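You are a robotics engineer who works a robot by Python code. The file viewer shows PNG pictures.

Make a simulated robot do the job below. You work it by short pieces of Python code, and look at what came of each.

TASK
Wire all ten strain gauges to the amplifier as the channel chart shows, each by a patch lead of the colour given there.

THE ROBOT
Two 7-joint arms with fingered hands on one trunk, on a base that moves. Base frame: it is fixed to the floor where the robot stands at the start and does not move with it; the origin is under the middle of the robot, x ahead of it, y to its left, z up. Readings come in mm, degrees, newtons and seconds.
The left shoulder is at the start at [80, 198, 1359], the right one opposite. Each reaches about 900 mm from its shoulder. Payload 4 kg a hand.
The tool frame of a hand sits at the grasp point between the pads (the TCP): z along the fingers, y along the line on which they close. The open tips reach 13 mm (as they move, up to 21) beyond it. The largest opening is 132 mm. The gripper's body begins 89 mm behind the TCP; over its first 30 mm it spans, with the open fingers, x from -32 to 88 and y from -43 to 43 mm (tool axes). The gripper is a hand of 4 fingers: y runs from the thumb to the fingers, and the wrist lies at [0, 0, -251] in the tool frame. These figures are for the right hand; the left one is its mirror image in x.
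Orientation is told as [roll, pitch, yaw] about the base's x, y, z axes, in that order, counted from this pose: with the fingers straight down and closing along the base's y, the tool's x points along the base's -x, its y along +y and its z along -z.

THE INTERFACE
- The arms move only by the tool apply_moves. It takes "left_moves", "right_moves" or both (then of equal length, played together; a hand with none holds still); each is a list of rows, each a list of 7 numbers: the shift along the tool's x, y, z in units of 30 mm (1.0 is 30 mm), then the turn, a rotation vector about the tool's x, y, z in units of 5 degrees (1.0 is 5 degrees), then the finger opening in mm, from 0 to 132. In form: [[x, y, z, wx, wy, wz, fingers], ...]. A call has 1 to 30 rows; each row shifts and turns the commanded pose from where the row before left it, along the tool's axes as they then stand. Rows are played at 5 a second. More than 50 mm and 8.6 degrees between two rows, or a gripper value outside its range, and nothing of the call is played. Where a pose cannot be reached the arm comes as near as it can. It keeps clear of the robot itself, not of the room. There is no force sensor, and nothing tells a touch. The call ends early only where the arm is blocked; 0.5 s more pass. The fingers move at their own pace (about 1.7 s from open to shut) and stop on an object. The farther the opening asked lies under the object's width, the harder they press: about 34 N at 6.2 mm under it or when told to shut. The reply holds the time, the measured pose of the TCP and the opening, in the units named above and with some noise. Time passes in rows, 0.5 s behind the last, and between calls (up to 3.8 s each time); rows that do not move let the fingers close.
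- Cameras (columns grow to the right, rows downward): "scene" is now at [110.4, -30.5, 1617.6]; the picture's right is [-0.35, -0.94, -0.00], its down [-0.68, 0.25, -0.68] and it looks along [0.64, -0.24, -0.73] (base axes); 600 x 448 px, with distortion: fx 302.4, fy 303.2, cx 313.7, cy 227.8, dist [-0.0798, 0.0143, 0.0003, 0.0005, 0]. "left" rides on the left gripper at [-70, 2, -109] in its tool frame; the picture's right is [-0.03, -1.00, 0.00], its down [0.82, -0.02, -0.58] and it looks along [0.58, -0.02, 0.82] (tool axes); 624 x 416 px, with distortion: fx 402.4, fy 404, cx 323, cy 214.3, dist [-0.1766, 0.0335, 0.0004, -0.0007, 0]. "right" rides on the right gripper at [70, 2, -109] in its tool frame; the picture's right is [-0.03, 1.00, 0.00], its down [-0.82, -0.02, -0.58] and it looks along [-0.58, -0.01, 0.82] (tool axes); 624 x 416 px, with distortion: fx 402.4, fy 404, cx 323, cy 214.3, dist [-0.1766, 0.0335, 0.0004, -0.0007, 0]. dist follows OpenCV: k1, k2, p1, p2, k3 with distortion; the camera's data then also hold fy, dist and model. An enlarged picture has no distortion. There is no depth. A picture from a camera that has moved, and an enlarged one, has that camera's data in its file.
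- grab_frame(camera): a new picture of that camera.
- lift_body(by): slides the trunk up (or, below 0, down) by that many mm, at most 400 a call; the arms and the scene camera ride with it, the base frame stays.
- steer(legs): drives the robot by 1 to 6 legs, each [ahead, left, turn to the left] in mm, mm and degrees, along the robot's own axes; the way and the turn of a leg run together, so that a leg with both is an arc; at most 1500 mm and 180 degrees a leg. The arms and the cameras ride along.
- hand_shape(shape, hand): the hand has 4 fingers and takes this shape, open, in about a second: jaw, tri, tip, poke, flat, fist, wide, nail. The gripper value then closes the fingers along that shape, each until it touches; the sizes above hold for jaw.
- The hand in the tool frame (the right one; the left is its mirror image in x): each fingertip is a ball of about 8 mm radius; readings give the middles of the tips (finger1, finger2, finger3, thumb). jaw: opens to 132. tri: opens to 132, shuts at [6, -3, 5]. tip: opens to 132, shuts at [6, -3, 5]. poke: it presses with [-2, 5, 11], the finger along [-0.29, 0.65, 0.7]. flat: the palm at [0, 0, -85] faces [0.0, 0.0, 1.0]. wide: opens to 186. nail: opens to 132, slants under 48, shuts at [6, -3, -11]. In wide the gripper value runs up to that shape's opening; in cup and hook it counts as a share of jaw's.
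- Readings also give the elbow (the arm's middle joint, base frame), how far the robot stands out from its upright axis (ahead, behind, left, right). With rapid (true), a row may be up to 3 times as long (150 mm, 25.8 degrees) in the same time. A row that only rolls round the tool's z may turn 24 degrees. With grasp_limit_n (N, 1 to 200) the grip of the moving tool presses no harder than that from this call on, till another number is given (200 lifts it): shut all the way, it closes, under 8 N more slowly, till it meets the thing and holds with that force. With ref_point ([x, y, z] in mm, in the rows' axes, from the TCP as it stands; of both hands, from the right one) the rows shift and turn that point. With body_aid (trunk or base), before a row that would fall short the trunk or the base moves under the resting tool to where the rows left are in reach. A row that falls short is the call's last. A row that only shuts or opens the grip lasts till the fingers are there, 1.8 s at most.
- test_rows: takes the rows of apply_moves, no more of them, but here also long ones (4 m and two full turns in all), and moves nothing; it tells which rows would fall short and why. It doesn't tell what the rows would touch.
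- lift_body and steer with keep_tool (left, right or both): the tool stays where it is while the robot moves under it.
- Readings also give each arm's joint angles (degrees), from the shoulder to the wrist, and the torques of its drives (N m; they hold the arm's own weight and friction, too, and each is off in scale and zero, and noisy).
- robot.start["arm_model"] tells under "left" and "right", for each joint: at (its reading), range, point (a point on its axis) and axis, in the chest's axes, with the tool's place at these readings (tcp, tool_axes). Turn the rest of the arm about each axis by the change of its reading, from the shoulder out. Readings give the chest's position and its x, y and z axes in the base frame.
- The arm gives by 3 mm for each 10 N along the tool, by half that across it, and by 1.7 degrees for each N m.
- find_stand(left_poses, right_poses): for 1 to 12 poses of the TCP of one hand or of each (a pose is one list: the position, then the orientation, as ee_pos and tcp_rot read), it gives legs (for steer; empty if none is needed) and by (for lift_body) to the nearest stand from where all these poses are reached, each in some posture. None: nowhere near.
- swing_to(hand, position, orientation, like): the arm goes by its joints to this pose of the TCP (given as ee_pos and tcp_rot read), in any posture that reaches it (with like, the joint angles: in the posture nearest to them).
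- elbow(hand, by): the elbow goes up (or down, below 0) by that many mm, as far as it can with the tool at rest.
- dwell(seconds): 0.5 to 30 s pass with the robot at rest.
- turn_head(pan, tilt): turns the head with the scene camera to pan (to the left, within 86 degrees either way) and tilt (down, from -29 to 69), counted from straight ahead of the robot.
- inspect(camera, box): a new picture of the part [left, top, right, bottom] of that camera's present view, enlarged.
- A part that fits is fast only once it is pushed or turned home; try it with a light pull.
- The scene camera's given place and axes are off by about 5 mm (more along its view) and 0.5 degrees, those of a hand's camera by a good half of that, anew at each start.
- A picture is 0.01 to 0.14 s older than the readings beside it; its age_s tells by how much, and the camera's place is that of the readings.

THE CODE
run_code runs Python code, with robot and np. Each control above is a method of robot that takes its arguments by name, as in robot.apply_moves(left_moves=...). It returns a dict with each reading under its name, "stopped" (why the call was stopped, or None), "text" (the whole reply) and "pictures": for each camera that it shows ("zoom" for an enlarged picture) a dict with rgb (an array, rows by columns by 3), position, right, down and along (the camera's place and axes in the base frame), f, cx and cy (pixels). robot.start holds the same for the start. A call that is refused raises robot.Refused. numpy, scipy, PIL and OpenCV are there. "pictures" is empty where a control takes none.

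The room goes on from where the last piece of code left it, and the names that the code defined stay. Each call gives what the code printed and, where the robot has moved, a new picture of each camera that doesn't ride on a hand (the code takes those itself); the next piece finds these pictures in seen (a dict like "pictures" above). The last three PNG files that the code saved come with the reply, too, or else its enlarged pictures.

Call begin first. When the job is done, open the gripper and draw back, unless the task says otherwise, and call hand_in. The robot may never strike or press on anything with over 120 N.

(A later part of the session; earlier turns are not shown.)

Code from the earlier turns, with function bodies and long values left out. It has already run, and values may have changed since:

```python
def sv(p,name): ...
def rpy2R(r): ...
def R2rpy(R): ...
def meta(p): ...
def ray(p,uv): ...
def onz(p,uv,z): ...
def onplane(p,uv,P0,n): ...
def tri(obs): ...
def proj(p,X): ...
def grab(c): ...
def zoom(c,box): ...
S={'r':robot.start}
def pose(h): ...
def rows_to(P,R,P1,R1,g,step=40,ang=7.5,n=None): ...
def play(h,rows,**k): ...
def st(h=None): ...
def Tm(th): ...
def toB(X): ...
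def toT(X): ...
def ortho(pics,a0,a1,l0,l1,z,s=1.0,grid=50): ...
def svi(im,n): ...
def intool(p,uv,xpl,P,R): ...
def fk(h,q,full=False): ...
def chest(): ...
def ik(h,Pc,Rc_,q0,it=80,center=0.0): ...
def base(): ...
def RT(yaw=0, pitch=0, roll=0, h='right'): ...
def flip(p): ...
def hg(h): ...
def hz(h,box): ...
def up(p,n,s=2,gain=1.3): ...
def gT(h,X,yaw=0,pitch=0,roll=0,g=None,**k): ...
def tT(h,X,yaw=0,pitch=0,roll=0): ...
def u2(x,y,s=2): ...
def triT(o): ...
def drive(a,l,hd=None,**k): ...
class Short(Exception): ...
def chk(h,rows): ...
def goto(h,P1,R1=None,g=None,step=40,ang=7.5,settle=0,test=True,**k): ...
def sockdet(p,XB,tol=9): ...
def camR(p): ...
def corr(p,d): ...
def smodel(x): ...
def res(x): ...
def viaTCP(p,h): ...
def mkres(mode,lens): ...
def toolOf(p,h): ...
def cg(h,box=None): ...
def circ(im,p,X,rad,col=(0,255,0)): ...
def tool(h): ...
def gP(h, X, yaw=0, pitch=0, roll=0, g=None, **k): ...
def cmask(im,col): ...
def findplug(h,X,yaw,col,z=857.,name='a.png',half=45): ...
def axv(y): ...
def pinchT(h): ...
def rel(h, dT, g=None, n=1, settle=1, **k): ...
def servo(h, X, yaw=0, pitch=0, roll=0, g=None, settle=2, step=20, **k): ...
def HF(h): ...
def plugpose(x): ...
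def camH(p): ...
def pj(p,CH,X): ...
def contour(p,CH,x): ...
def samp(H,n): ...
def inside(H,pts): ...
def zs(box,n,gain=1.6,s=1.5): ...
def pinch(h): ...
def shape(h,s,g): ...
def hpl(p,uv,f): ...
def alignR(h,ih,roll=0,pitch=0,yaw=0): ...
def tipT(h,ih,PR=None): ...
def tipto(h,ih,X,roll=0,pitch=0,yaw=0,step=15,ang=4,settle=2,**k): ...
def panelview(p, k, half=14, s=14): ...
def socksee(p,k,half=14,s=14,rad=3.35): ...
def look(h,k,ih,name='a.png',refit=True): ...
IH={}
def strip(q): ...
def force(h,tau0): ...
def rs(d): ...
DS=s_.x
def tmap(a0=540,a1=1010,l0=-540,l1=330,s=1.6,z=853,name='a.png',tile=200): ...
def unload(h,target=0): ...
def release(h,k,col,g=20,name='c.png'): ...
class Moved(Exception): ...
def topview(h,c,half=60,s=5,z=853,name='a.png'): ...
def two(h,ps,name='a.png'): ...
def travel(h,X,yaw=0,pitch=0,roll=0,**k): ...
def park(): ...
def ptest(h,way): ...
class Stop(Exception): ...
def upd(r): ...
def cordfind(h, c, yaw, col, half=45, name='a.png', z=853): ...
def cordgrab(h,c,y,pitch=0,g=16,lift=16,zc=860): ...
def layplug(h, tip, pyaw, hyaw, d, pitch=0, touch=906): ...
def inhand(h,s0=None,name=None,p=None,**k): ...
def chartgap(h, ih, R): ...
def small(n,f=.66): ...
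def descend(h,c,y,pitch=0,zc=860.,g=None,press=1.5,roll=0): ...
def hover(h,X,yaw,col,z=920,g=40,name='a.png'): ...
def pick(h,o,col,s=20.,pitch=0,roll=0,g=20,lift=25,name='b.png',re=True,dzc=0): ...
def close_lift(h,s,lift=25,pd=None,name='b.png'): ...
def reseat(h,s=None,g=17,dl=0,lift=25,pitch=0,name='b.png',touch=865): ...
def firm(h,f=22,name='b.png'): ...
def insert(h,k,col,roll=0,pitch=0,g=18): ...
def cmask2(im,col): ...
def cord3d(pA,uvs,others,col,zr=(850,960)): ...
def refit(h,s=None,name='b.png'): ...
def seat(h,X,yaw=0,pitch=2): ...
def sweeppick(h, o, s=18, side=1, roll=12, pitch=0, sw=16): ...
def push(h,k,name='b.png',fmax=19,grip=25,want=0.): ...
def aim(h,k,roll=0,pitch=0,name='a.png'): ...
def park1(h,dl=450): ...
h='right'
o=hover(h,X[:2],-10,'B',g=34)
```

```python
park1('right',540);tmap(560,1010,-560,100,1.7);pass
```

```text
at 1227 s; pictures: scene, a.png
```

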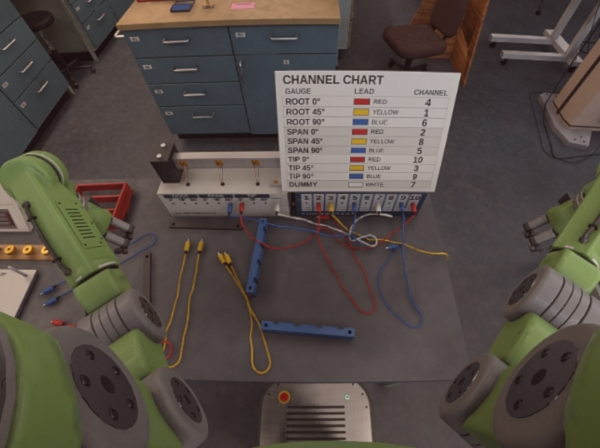

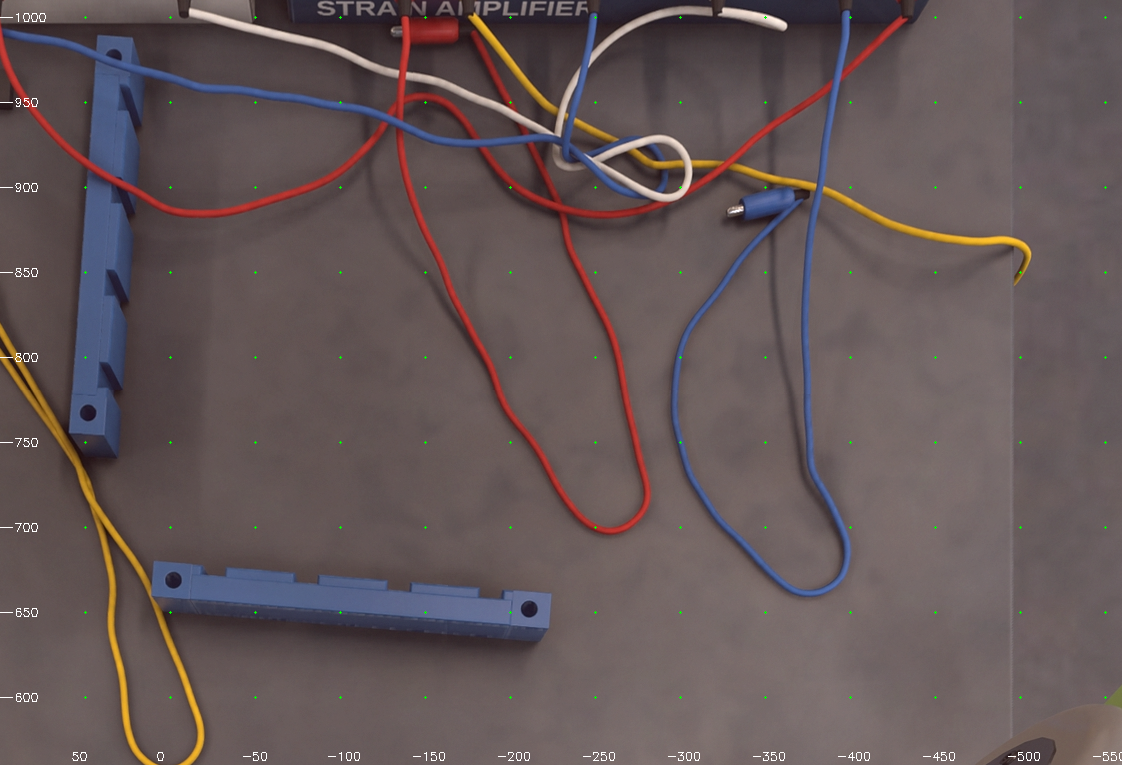

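```python
drive(380,55);h='right'
gP(h,[870,-200,1015],0,0,g=34);gP(h,[880,100,1000],0,0)
o=hover(h,[890,208],0,'Y',z=930,g=34);st(h)
```

```text
base T [375.28  57.37] 0.04999999999999716
plug [892.44 207.83] yaw -0.0 L 32.3 W 13.7
right [887.5, -121.1, 920.1] [-0.1, -0.3, -20.8] g 33.4 q [-40.2, 22.4, 49.6, 17.0, 34.2, -107.6, -15.9] elb [596.5, -219.4, 1214.7]
t 1234.8 base [370.6, -82.0, -21.2] chest [376.0, -82.6, 1387.8]
at 1235 s; pictures: scene, a.png
```

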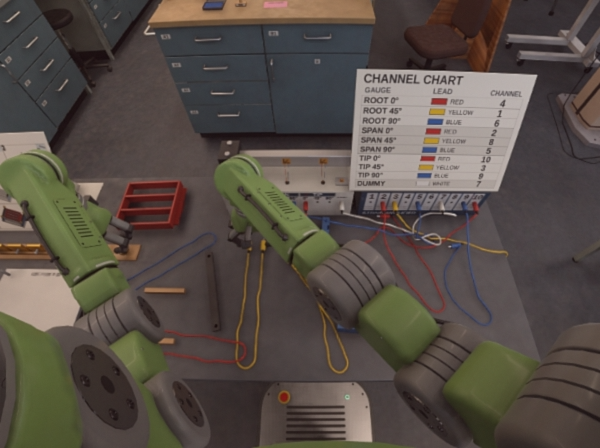

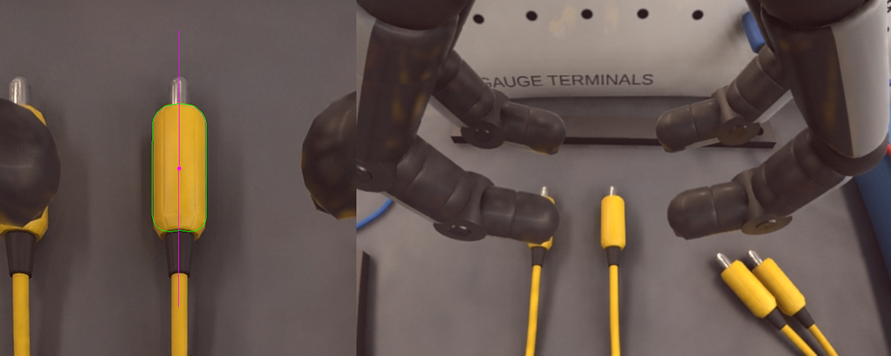

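```python
upd(robot.lift_body(by=-50,keep_tool='both'))
ih=pick(h,o,'Y',s=20,roll=7,g=19,name=None)
rel(h,[0,0,0],g=0,settle=4,grasp_limit_n=10);refit(h);print(S['r'][h+'_gripper_width'])
```

```text
plug [892.   209.08] yaw 0.0 L 32.8 W 13.5
down [887.36 208.66 861.38] aim [886.41 208.29] F [ 0.21 -0.06 -2.45]
right s 19.2 dy 0.3 dz -8.7 yaw 0.3 pitch 2.4 tip [29.31  0.42 -7.51] score 59
1244.4 [ 10.9 -11.3  12.   -9.8 -11.7 -10.2 -10.7 -10.3]
right s 18.1 dy 0.1 dz -6.7 yaw 0.1 pitch 1.1 tip [27.99  0.14 -6.21] score 60
0.5
at 1246 s; pictures: scene, b.png
```

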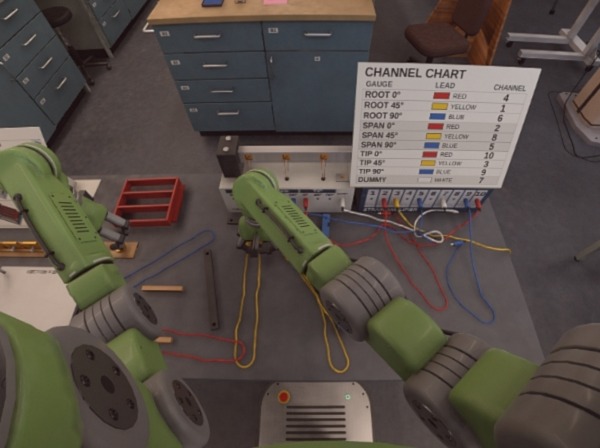

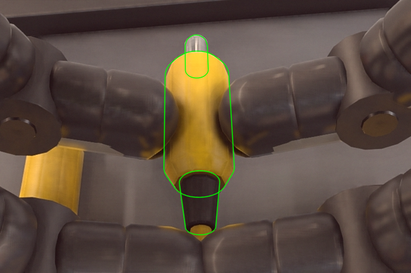

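```python
firm(h,25);print(IH[h]['x'])
rel(h,[0,0,0],settle=5);refit(h,name=None)
```

```text
right s 18.1 dy 0.1 dz -6.7 yaw 0.2 pitch 1.4 tip [28.08  0.19 -6.08] score 60
[18.13  0.08 -6.75  0.22  1.36]
right s 18.3 dy 0.1 dz -7.3 yaw 0.2 pitch 1.5 tip [28.3   0.24 -6.62] score 59
at 1250 s; pictures: scene, b.png
```

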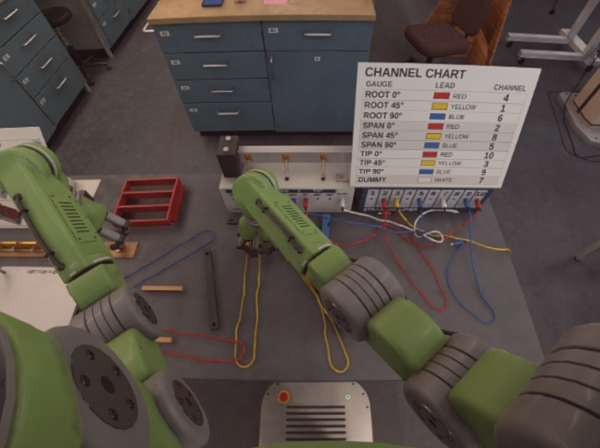

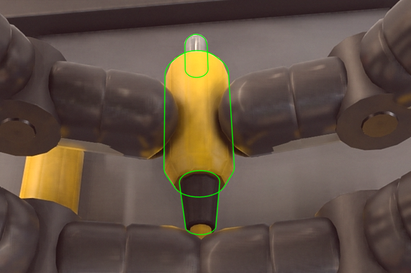

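```python
gP('right',[850,180,960],0,0,step=20);gP('right',[830,0,1010],0,0,step=25);refit('right',name=None)
h='left';gP(h,[860,380,990],0,0,g=34)
p=corr(grab('scene'),DS);o=hover(h,[880,245],0,'Y',g=34)
```

```text
right s 18.0 dy 0.0 dz -6.6 yaw -0.2 pitch 1.0 tip [27.87 -0.07 -6.15] score 55
plug [891.65 254.03] yaw 5.7 L 32.3 W 13.9
at 1257 s; pictures: scene, a.png
```

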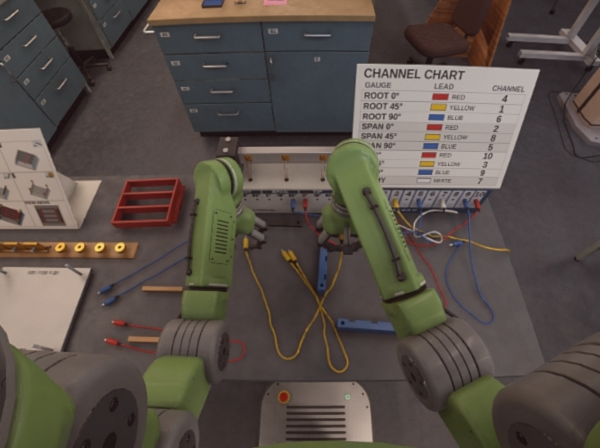

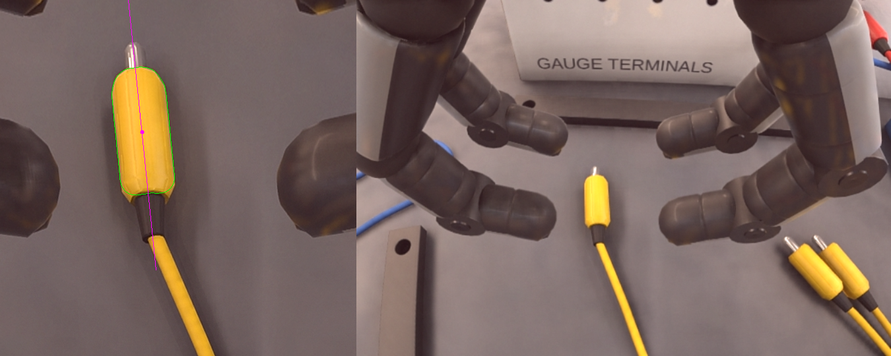

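```python
ih=pick(h,o,'Y',s=20,g=20,name=None)
rel(h,[0,0,0],g=0,settle=4,grasp_limit_n=10);refit(h)
gP('left',[870,240,1000],0,0,step=25)
upd(robot.lift_body(by=70))
drive(376,-20);gP('right',[860,-310,1075],0,0,step=25,settle=1)
refit('right',name='c.png');print(pinchT('left')[0])
```

```text
plug [890.96 254.18] yaw 5.7 L 32.7 W 13.8
down [885.85 254.34 858.68] aim [885.33 253.62] F [ 0.57 -0.23 -0.42]
left s 20.4 dy -0.6 dz -5.7 yaw 2.1 pitch -0.9 tip [30.12  0.55 -6.16] score 61
1264.5 [  9.6 -10.8  13.4 -10.  -13.1 -10.5 -11.7 -11.1]
left s 19.8 dy -0.2 dz -4.8 yaw 1.1 pitch 3.9 tip [29.84  0.37 -2.78] score 64
base T [377.18 -23.49] 0.04999999999999716
right s 17.5 dy 0.1 dz -6.0 yaw 0.1 pitch 0.6 tip [27.36  0.16 -5.73] score 57
[ 870.89  163.07 1047.01]
at 1275 s; pictures: scene, b.png, c.png
```

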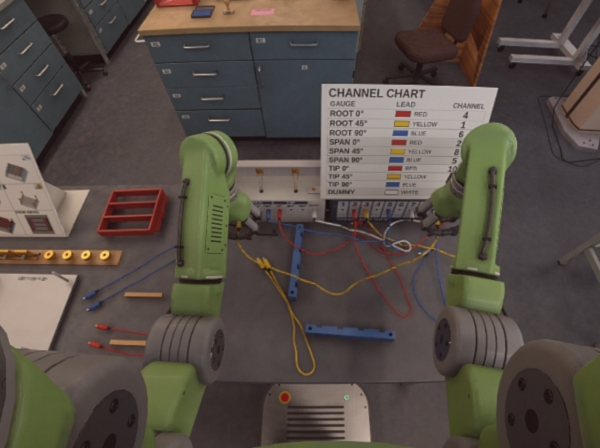

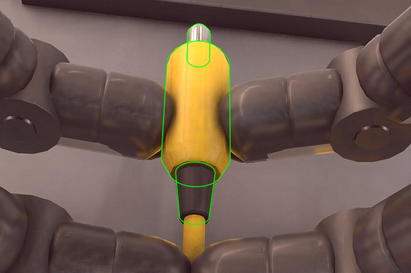

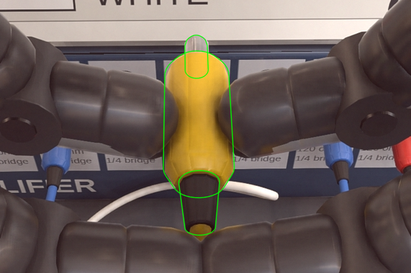

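```python
h='right';upd(robot.lift_body(by=-25))
gP(h,[900,-339,990],0,0,step=25);gP(h,[935,-339,945],0,0,step=20,settle=1);refit(h,name=None);up(cg(h),'c.png',1)
tau0=np.array(S['r'][h+'_joint torques'])
aim(h,'A8',0,-3);print(force(h,tau0),pinchT(h)[0])
```

```text
right s 18.6 dy 0.1 dz -8.0 yaw 0.1 pitch 2.6 tip [28.72  0.13 -6.7 ] score 64
plug pitch -0.5
right s 18.7 dy 0.1 dz -8.1 yaw 0.1 pitch 2.6 tip [28.81  0.11 -6.79] score 63
right s 18.6 dy 0.1 dz -7.9 yaw 0.2 pitch 2.4 tip [28.66  0.2  -6.7 ] score 60
A8 seen-nom [ 0.62 -1.98] q 0.99 r 3.35 socket-tip [16.81  0.95 -2.53] axis yaw/pitch [-0.14 -0.77]
right s 18.6 dy -0.1 dz -8.0 yaw 0.0 pitch 2.6 tip [28.68 -0.1  -6.69] score 59
A8 seen-nom [ 1.98 -0.48] q 0.89 r 3.33 socket-tip [ 0.96  1.14 -0.81] axis yaw/pitch [-0.38 -0.39]
[ 0.43  2.02 -3.69] [ 967.42 -338.31  927.25]
at 1281 s; pictures: scene, c.png, a.png
```

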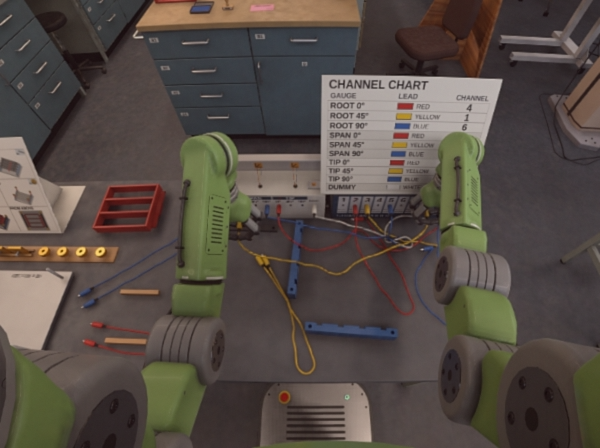

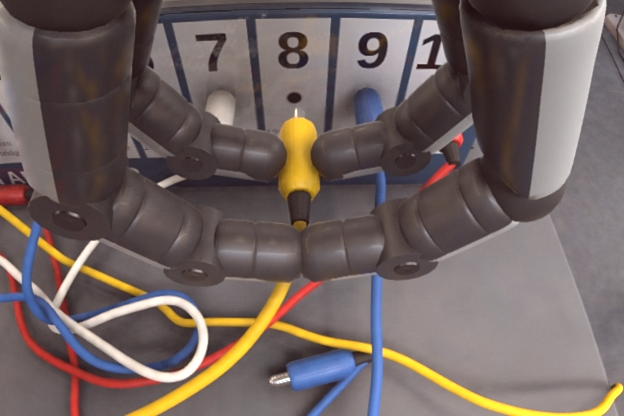

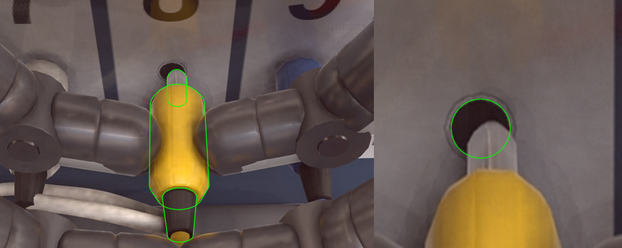

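```python
ok=push(h,'A8');small('b.png',.7)
if ok: release(h,'A8','Y',g=17);small('c.png',.8)
print(ok)
```

```text
depth/force/pitch -1/3/2 2/6/1 3/9/1 5/12/1 6/16/2 8/15/-2 10/18/-2 11/23/2 end [10.94  0.39 -2.32] [ 22.99  -2.71 -10.25] slip -0.7
pull [-5.1  -2.08  0.76] moved -0.1
True
at 1292 s; pictures: scene, b.png, c.png
```

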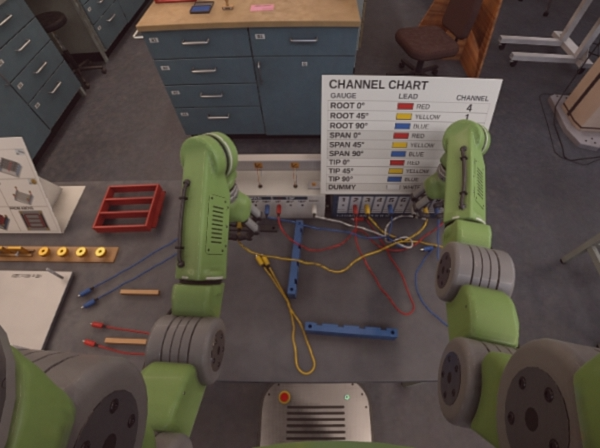

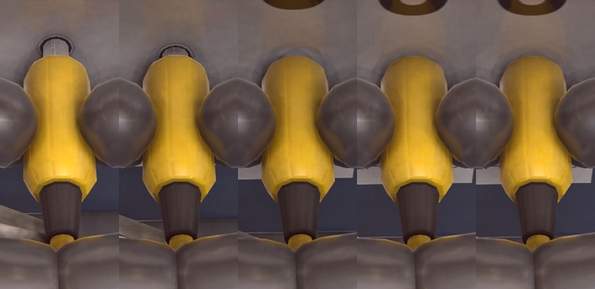

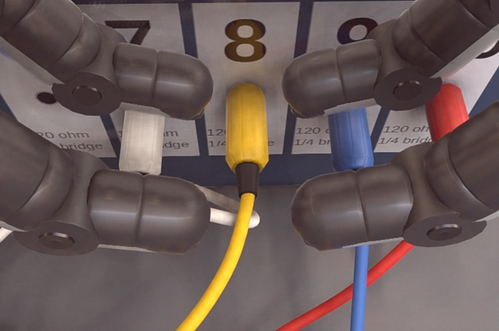

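```python
park1('right',560);h='left'
gP(h,[900,152,990],0,0,step=25);gP(h,[935,152,948],0,0,step=20,settle=1);refit(h,name=None)
assert IH[h]['x'][2]>-8.5
insert(h,'G5','Y',roll=-9)
```

```text
left s 19.4 dy -0.3 dz -5.2 yaw 1.0 pitch 4.0 tip [29.55  0.25 -3.17] score 58
left s 19.5 dy -0.3 dz -5.3 yaw 1.1 pitch 4.3 tip [29.62  0.26 -3.11] score 59
left s 19.4 dy -0.3 dz -5.3 yaw 1.0 pitch 3.5 tip [29.45  0.17 -3.45] score 59
G5 seen-nom [0.9  0.23] q 0.99 r 3.33 socket-tip [13.83  1.03  0.68] axis yaw/pitch [-0.31 -0.63]
left s 19.5 dy -0.3 dz -5.5 yaw 1.0 pitch 3.7 tip [29.56  0.16 -3.55] score 60
G5 seen-nom [-0.32 -1.55] q 0.99 r 3.35 socket-tip [ 5.88 -0.49 -0.97] axis yaw/pitch [-0.28 -0.56]
depth/force/pitch -3/0/4 -1/0/4 2/-0/4 4/3/3 5/6/3 6/9/3 8/14/3 11/10/3 11/16/4 11/20/4 end [10.76  0.1  -0.73] [19.64 -1.03 -3.91] slip 0.7
pull [-6.87  0.44  2.1 ] moved -0.4
inserted
at 1314 s; pictures: scene, a.png, b.png, c.png
```

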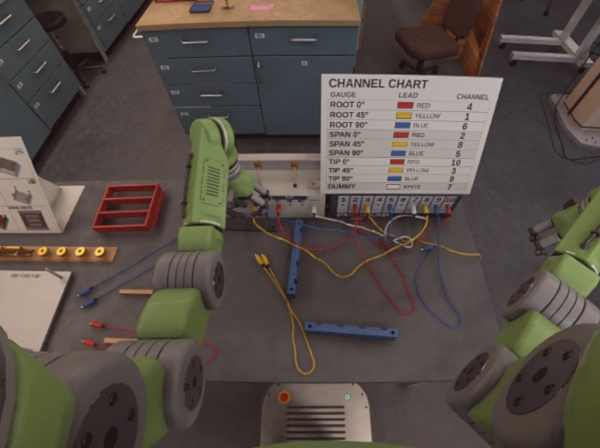

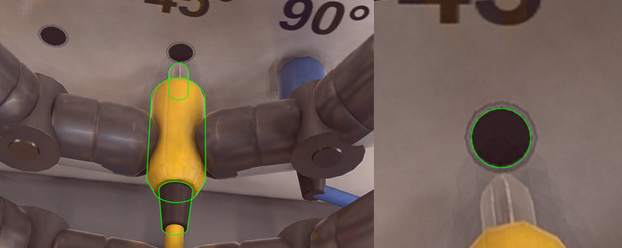

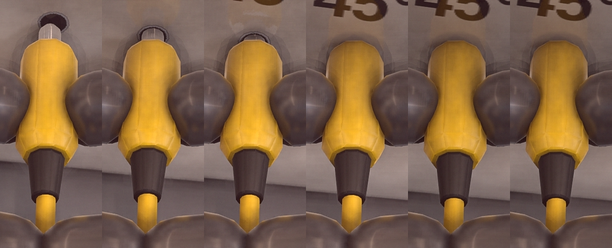

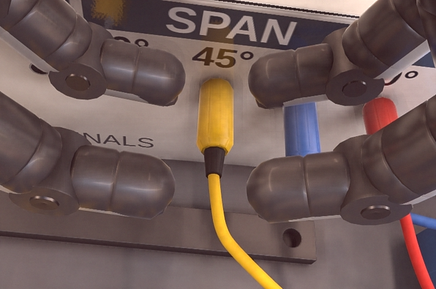

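```python
park1('left',520);tmap(520,1010,-540,400,1.35);pass
```

```text
at 1318 s; pictures: scene, a.png
```

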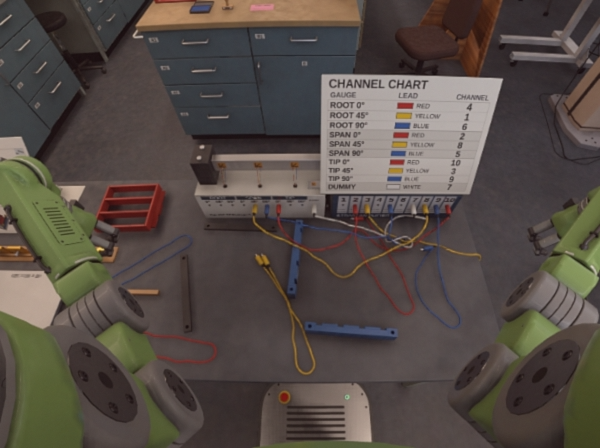

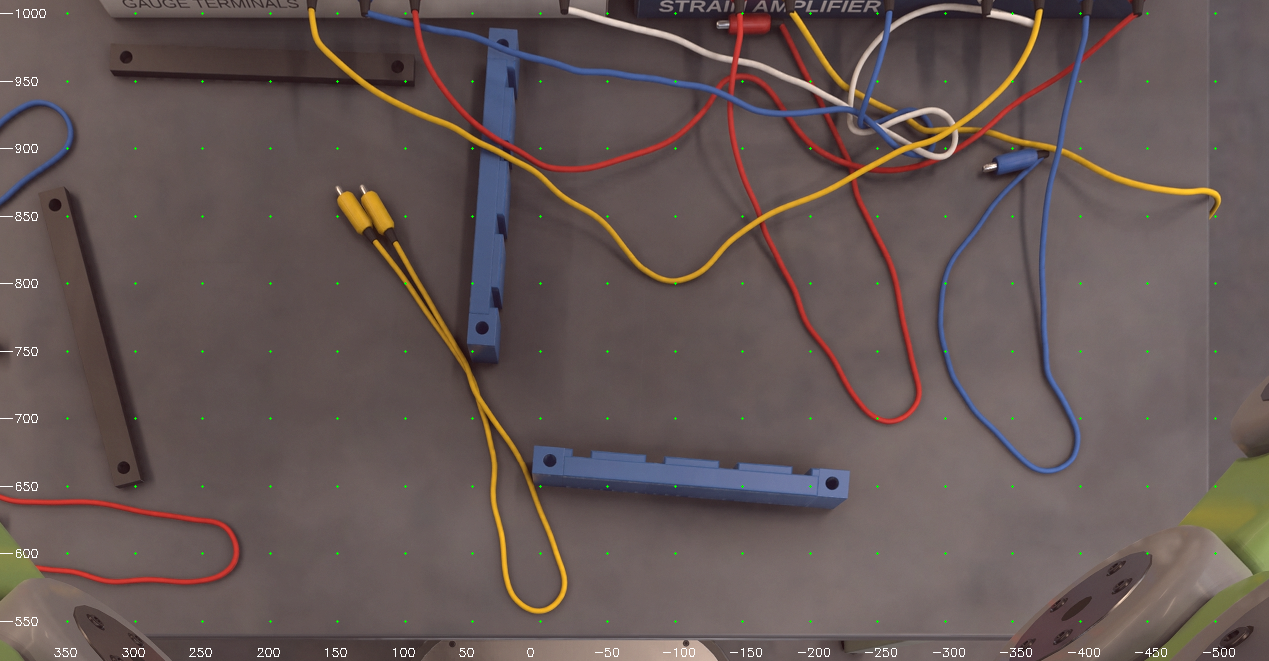

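```python
h='left';gP(h,[870,300,1000],15,0,g=34)
o=hover(h,[853,142],32,'Y',z=930,g=34)
```

```text
plug [850.31 128.77] yaw 49.7 L 45.5 W 31.3
at 1323 s; pictures: scene, a.png
```

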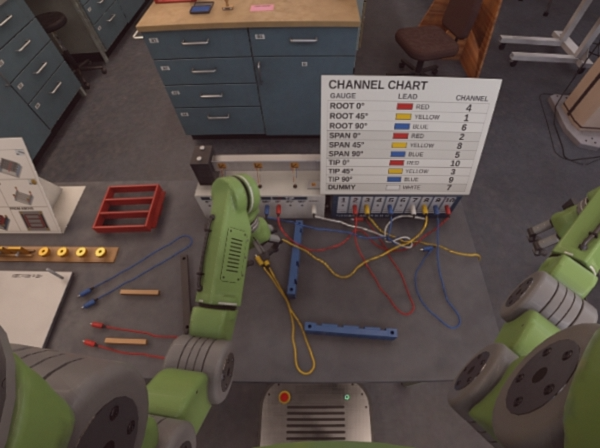

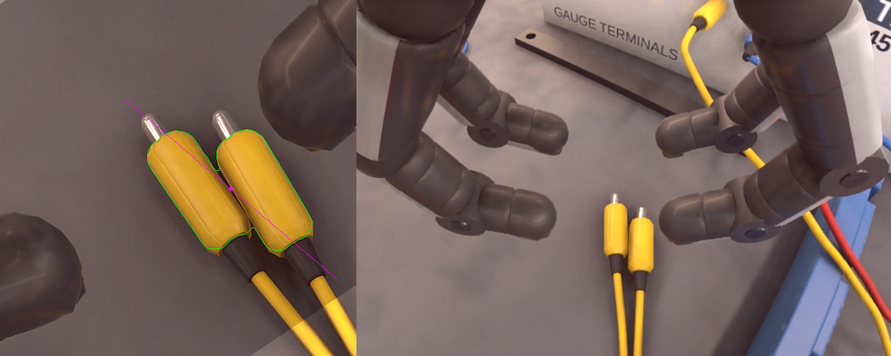

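```python
gP(h,[865,160,960],-60,0,g=50);gP(h,[872,170,905],-147,0,settle=2)
pT=topview(h,[860,140],45,5,z=857);small('a.png',.8)
```

```text
at 1329 s; pictures: scene, a.png
```

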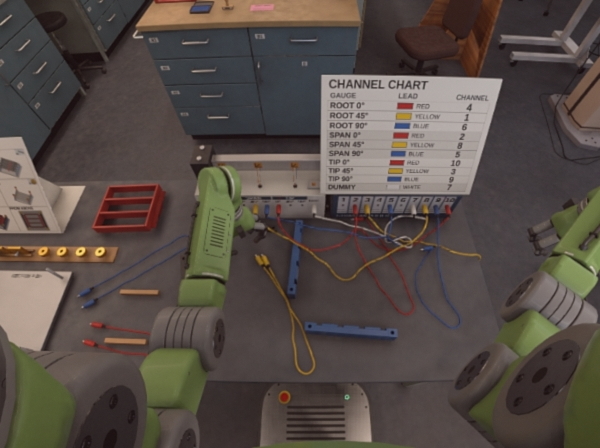

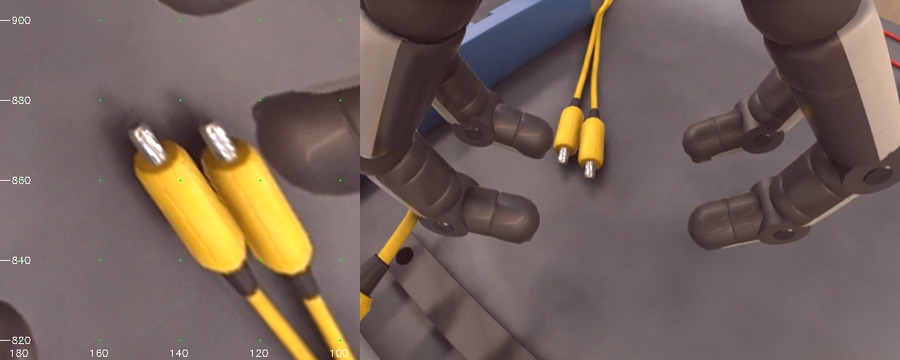

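```python
P0=np.array([874,151.]);u=axv(32);v=axv(122)
def tipat(uu,vv): return P0+uu*u+(vv+28)*v
servo(h,[*tipat(3,-12),880],-148,0,g=40,settle=3);print(np.array(S['r'][h+'_fingertips']))
descend(h,tipat(3,-12),-148,0,zc=862,press=0);p1=cg(h)
servo(h,[*tipat(-3,-5),861.5],-148,0,step=4,settle=0)
servo(h,[*tipat(-9,26),861.5],-148,0,step=6,settle=1);p2=cg(h)
rel(h,[*(-6*v),0],settle=0);rel(h,[0,0,45],n=3,settle=1);two(h,[p1,p2],'b.png');small('b.png',.7);topview(h,[855,145],45,5,z=857);small('a.png',.8)
```

```text
[[-18.8  28.1 -12.1]
 [ 18.1  28.4 -11.7]
 [ 17.9 -28.1 -11.4]
 [-18.2 -27.8 -10.7]]
down [867.24 164.86 860.34] aim [868.07 166.16] F [ 0.68 -0.32 -0.36]
at 1337 s; pictures: scene, b.png, a.png
```

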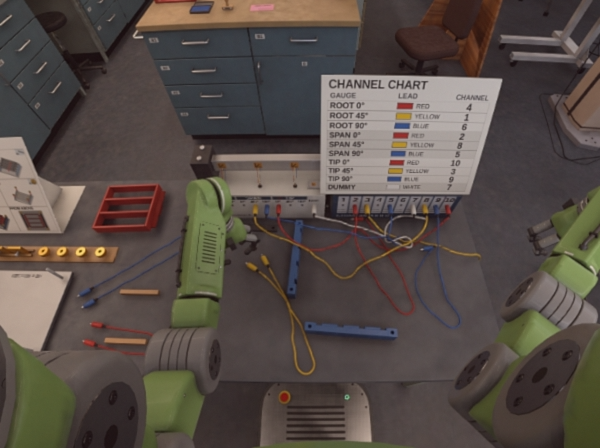

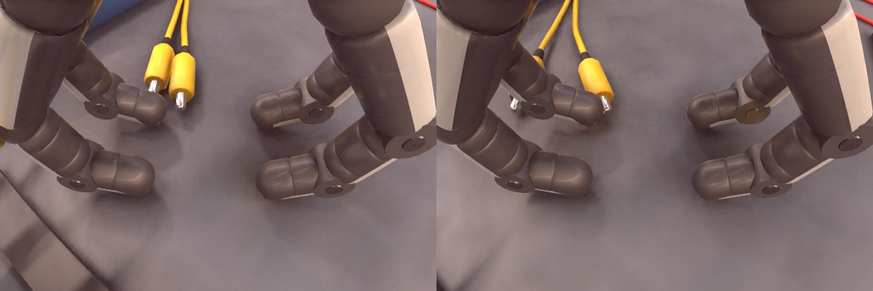

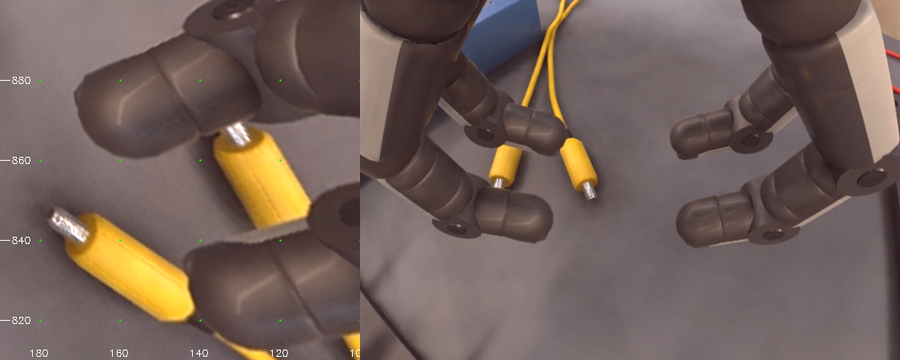

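```python
gP(h,[860,180,960],-50,0,g=34);gP(h,[845,165,950],30,0)
o=hover(h,[834,156],55,'Y',z=925,g=34)
ih=pick(h,o,'Y',s=20,roll=-7,g=19)
```

```text
plug [830.91 156.28] yaw 56.1 L 31.8 W 13.4
plug [831.22 158.54] yaw 56.3 L 32.7 W 13.5
down [826.03 153.06 860.83] aim [827.43 154.29] F [ 1.33  0.25 -2.52]
left s 19.9 dy 0.6 dz -5.8 yaw -0.5 pitch 1.6 tip [29.88  0.36 -5.  ] score 58
1350.3 [  7.6 -12.   11.7 -10.6 -12.4 -11.1  -9.6 -12. ]
at 1350 s; pictures: scene, a.png, b.png
```

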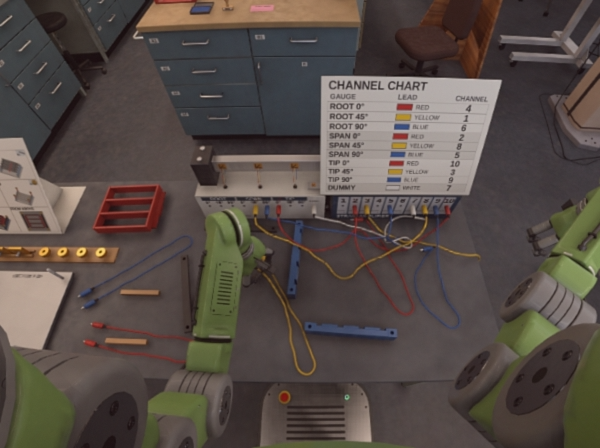

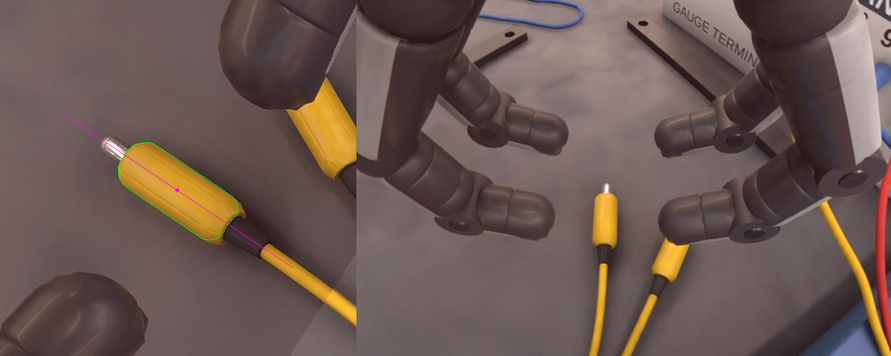

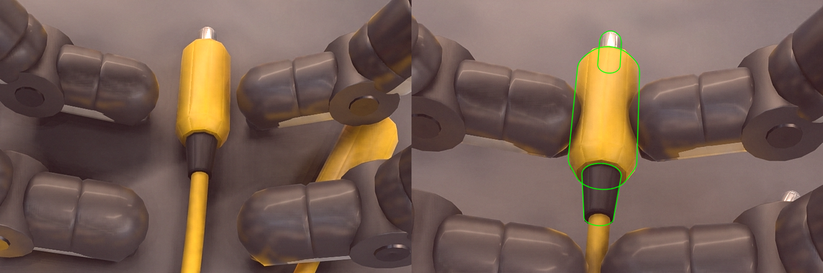

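```python
rel(h,[0,0,0],g=0,settle=3,grasp_limit_n=10)
gP(h,[830,230,910],50,0,step=15);gP(h,[830,330,950],40,0,step=20,settle=1);refit(h,name=None)
tmap(540,1000,-100,400,1.5);pass
```

```text
left s 18.5 dy 0.0 dz -6.9 yaw 0.2 pitch 4.8 tip [28.81  0.16 -4.52] score 58
at 1356 s; pictures: scene, a.png
```

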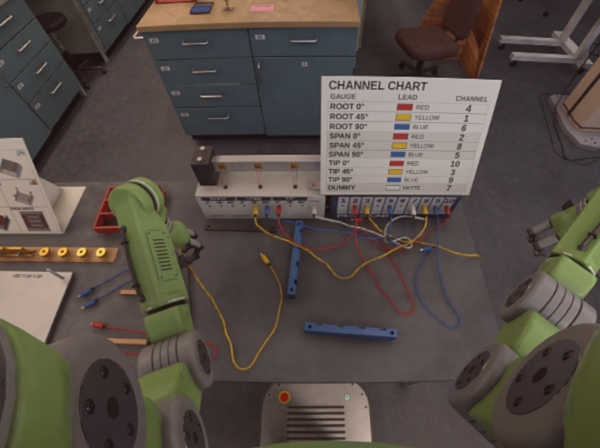

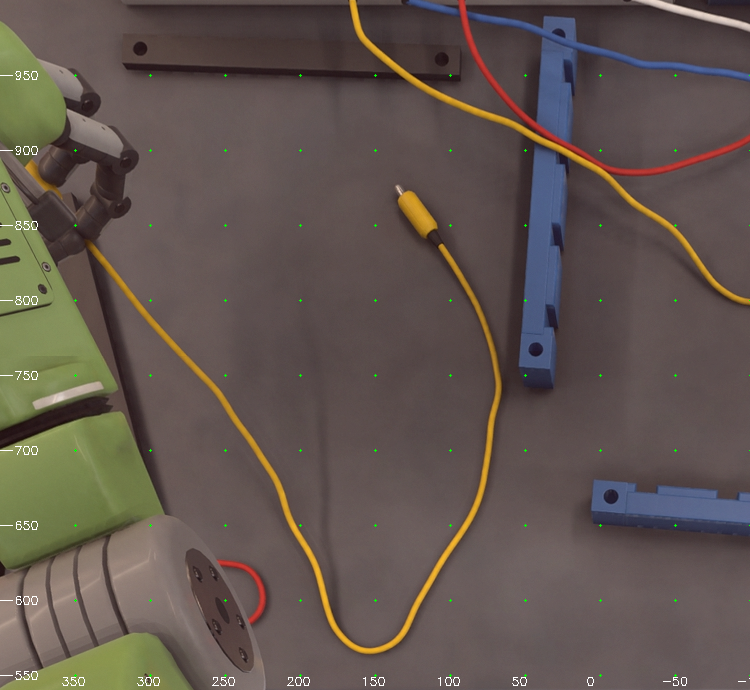

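```python
gP(h,[830,420,1040],40,0,step=20);gP(h,[830,500,1100],40,0,step=15,settle=1)
tmap(540,1000,-100,400,1.2);pass
```

```text
at 1360 s; pictures: scene, a.png
```

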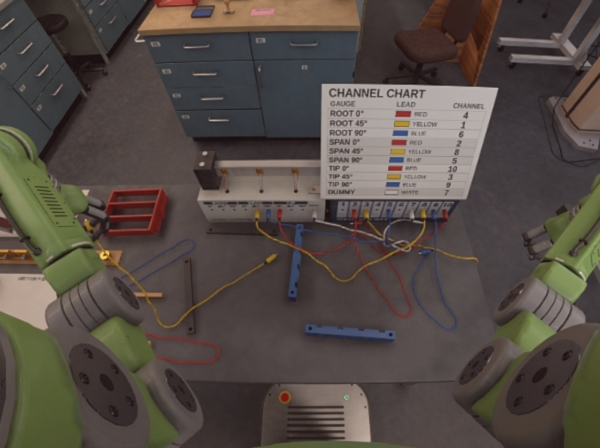

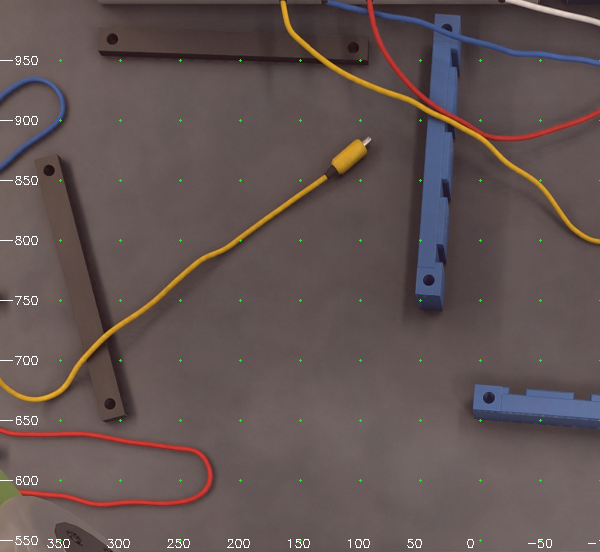

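```python
drive(380,40);p=corr(grab('scene'),DS)
tmap(700,950,50,350,1.2,name='c.png');print(pinchT('left')[0])
```

```text
base T [380.08  40.25] 0.5499999999999972
[ 832.    554.09 1102.67]
at 1362 s; pictures: scene, c.png
```

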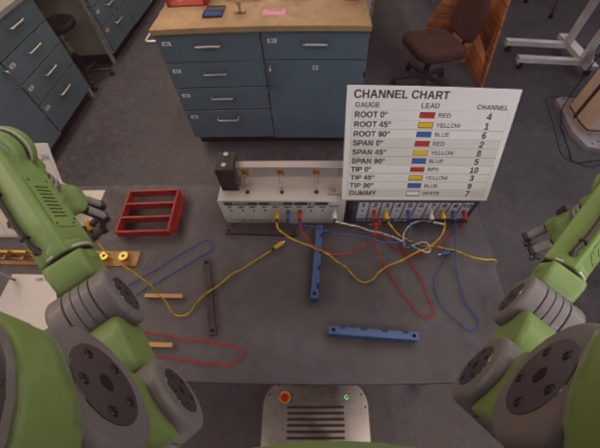

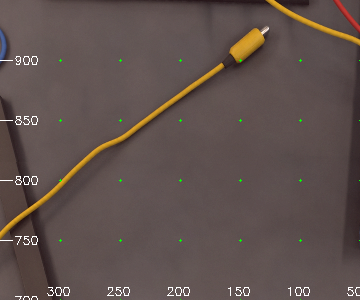

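```python
gP('left',[770,585,1100],40,0,step=12,settle=2)
tmap(700,950,50,350,1.2,name='c.png');pass
```

```text
at 1365 s; pictures: scene, c.png
```

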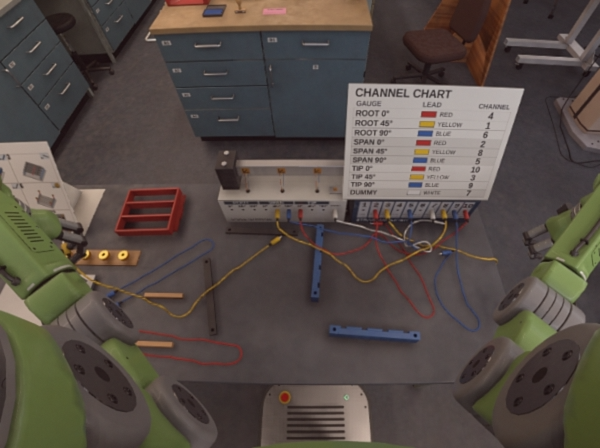

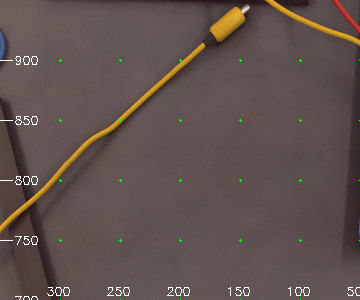

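```python
ptest('left',[([770,585,1230],40,0,0)])
gP('left',[770,585,1220],40,0,step=12,settle=2)
tmap(700,950,50,350,1.2,name='c.png');pass
```

```text
2 left hand would fall short: row 2 (row 2: joint 3, 6 at its end (1 is at the shoulder); short by 58.0 mm and 0.0 degrees; no clear posture reaches the last pose from here; it does with the base -100.0 mm ahead and 0.0 to the left; it does with the tool turned by [27.0, -13.0, 0.0] degrees about the base axes; with body_aid the robot looks for a place from which the rows are in reach)
Traceback (most recent call last):
  File "code191", line 2, in <module>
    gP('left',[770,585,1220],40,0,step=12,settle=2)
    ~~^^^^^^^^^^^^^^^^^^^^^^^^^^^^^^^^^^^^^^^^^^^^^
  File "code26", line 9, in gP
    R=RT(yaw,pitch,roll,h);return goto(h,toB(X)-R@pinch(h),R,g,**k)
                                  ~~~~^^^^^^^^^^^^^^^^^^^^^^^^^^^^^
  File "code21", line 15, in goto
    if test:chk(h,rows)
            ~~~^^^^^^^^
  File "code21", line 9, in chk
    if 'every row is in reach' not in t: raise Short(t)
                                         ^^^^^^^^^^^^^^
Short: left hand would fall short: row 7, 8, 9, 10 (row 7: joint 3, 6 at its end (1 is at the shoulder); short by 11.0 mm and 0.0 degrees; no clear posture reaches the last pose from here; it does with the base -100.0 mm ahead and 0.0 to the left; it does with the tool turned by [5.0, -14.0, 0.0] degrees about the base axes; with body_aid the robot looks for a place from which the rows are in reach)
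left fingertips at the last pose, as now bent (base frame): [[896.0, 251.0, 1216.0], [932.0, 258.0, 1217.0], [924.0, 279.0, 1217.0], [892.0, 263.0, 1216.0]]
at 1365 s; pictures: scene
```

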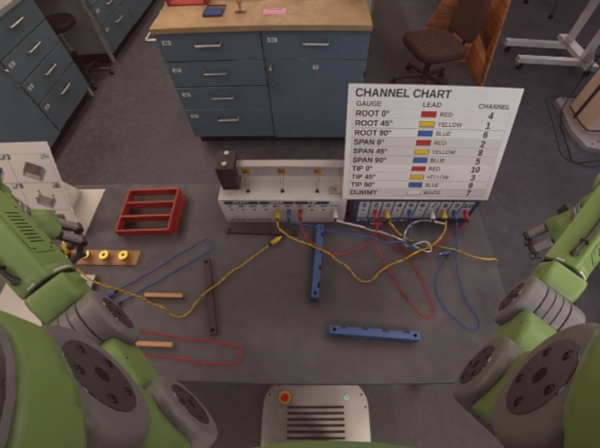

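```python
drive(255,85);print(pinchT('left')[0])
tmap(600,980,50,550,1.2,name='c.png');pass
```

```text
base T [256.81  87.56] -0.05000000000000071
[ 644.24  625.72 1104.49]
at 1367 s; pictures: scene, c.png
```

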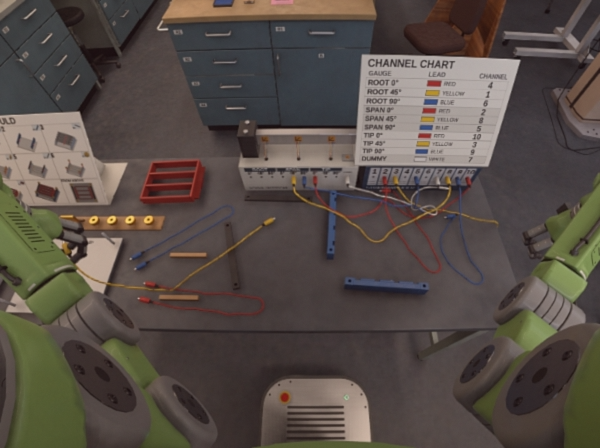

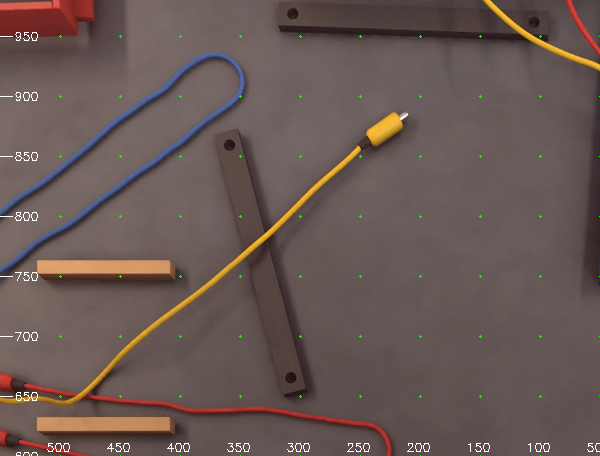

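```python
drive(345,150,keep_tool='left');print(pinchT('left')[0])
h='right';gP(h,[840,-100,1015],-20,0,g=34);gP(h,[850,150,990],-45,0)
o=hover(h,[873,230],-55,'Y',z=925,g=34);st(h)
```

```text
base T [327.55 135.83] -0.25
[ 645.44  623.23 1104.  ]
plug [870.77 228.41] yaw -55.3 L 32.4 W 13.9
right [893.3, -84.1, 914.6] [0.0, 0.1, -76.2] g 31.3 q [-33.9, 29.1, 33.7, 22.5, 32.1, -102.8, 30.9] elb [599.6, -150.6, 1227.9]
t 1376.6 base [354.4, 8.5, -21.4] chest [357.4, 9.5, 1419.5]
at 1377 s; pictures: scene, a.png
```

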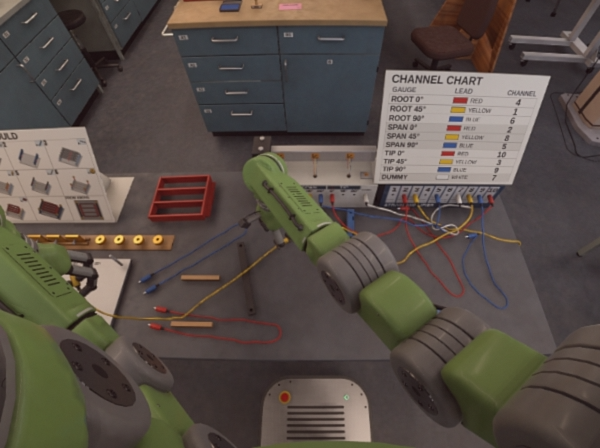

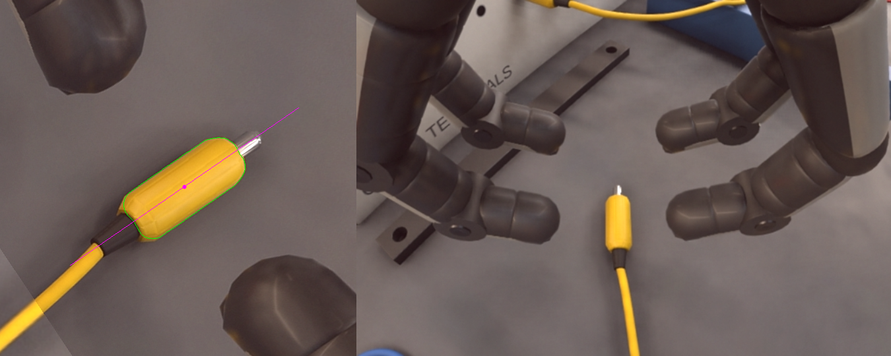

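```python
upd(robot.lift_body(by=-50,keep_tool='right'))
o=findplug(h,o[0],o[1],'Y',name=None)
ih=pick(h,o,'Y',s=20,g=20,name=None)
rel(h,[0,0,0],g=0,settle=4,grasp_limit_n=10);refit(h);refit('left',name='c.png')
```

```text
plug [854.57 217.39] yaw -54.2 L 32.5 W 12.5
plug [813.52 180.19] yaw -81.4 L 18.8 W 9.2
Traceback (most recent call last):
  File "code194", line 3, in <module>
    ih=pick(h,o,'Y',s=20,g=20,name=None)
  File "code92", line 21, in pick
    up(cg(h),'c.png',1);raise Moved(str(o2))
                        ^^^^^^^^^^^^^^^^^^^^
Moved: (array([813.52, 180.19]), np.float64(-81.41926897946783), np.float64(18.771916467020887), np.float64(9.23369362616788))
at 1380 s; pictures: scene, c.png
```

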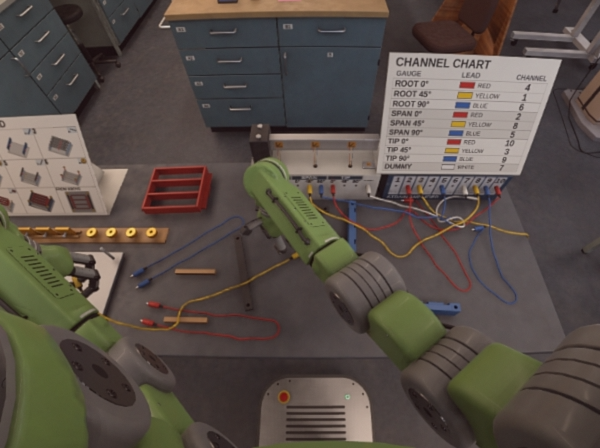

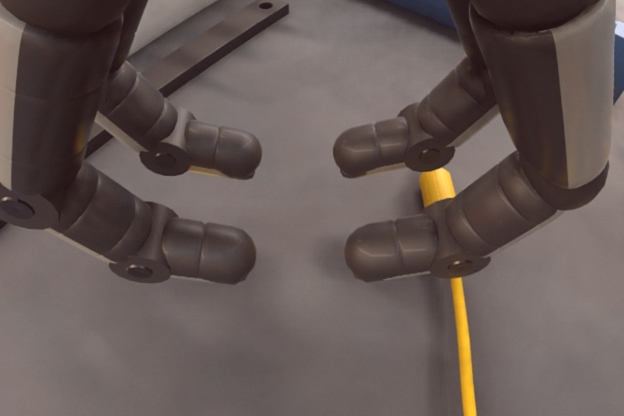

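```python
rel(h,[0,0,25],settle=0)
o=hover(h,[808,180],-63,'Y',z=915,g=34,name=None)
ih=pick(h,o,'Y',s=20,g=20,name=None)
rel(h,[0,0,0],g=0,settle=4,grasp_limit_n=10);refit(h);refit('left',name='c.png')
```

```text
plug [806.   183.98] yaw -55.1 L 32.1 W 13.9
plug [807.15 185.75] yaw -55.2 L 32.3 W 13.7
down [804.96 191.45 858.4 ] aim [803.8  190.57] F [-0.37 -0.17 -0.65]
right s 21.0 dy 0.3 dz -5.8 yaw 0.6 pitch 2.6 tip [30.99  0.58 -4.35] score 60
1388.9 [ 11.  -11.6  12.8 -10.4 -13.2 -10.4 -10.8 -11. ]
right s 20.4 dy 0.1 dz -5.4 yaw 1.5 pitch 5.3 tip [30.58  0.9  -2.59] score 62
left s 17.6 dy 0.1 dz -5.1 yaw 0.8 pitch 1.8 tip [27.56  0.48 -4.27] score 64
at 1390 s; pictures: scene, b.png, c.png
```

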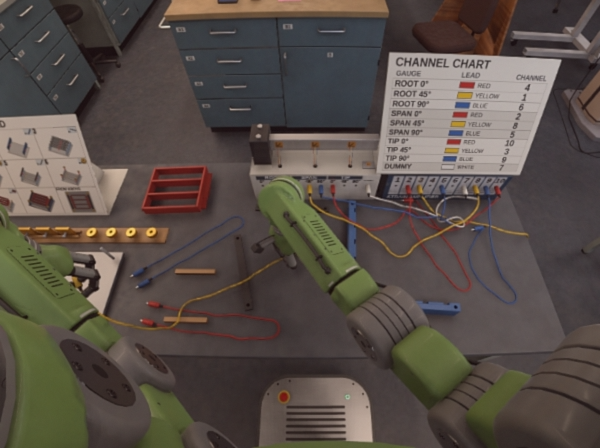

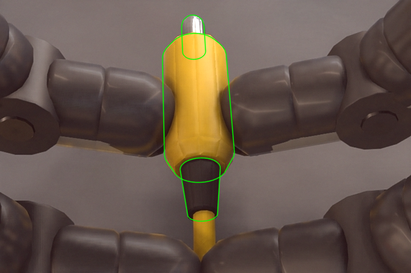

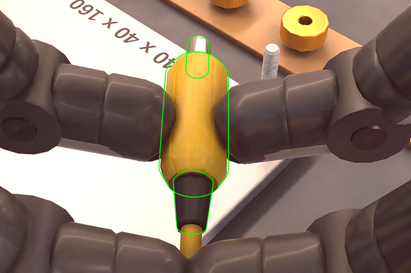

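```python
gP('right',[810,165,1055],-30,0,step=25)
upd(robot.lift_body(by=50))
gP('left',[760,570,1100],25,0,step=25);gP('right',[830,80,1100],-10,0,step=25)
drive(376,20)
print(pinchT('left')[0],pinchT('right')[0])
gP('right',[880,-101,1080],0,0,step=25);gP('left',[870,340,1080],0,0,step=25,settle=1)
upd(robot.lift_body(by=-25));st()
```

```text
base T [369.89  21.4 ] -0.05000000000000071
[ 806.42  450.69 1100.46] [ 880.29  -38.23 1098.86]
left [916.0, 8.5, 1046.1] [-0.1, 0.2, 159.0] g 0.1 q [16.9, -16.8, 80.7, 50.4, 117.4, 150.8, 10.6] elb [620.6, 28.7, 1204.9]
right [766.7, -402.4, 1045.7] [-0.2, 0.0, -21.5] g 0.0 q [-11.0, -16.3, 79.5, 51.4, 64.1, -152.8, -14.5] elb [478.6, -346.3, 1204.1]
t 1402.8 base [352.7, -113.0, -21.2] chest [358.6, -117.7, 1407.5]
at 1403 s; pictures: scene
```

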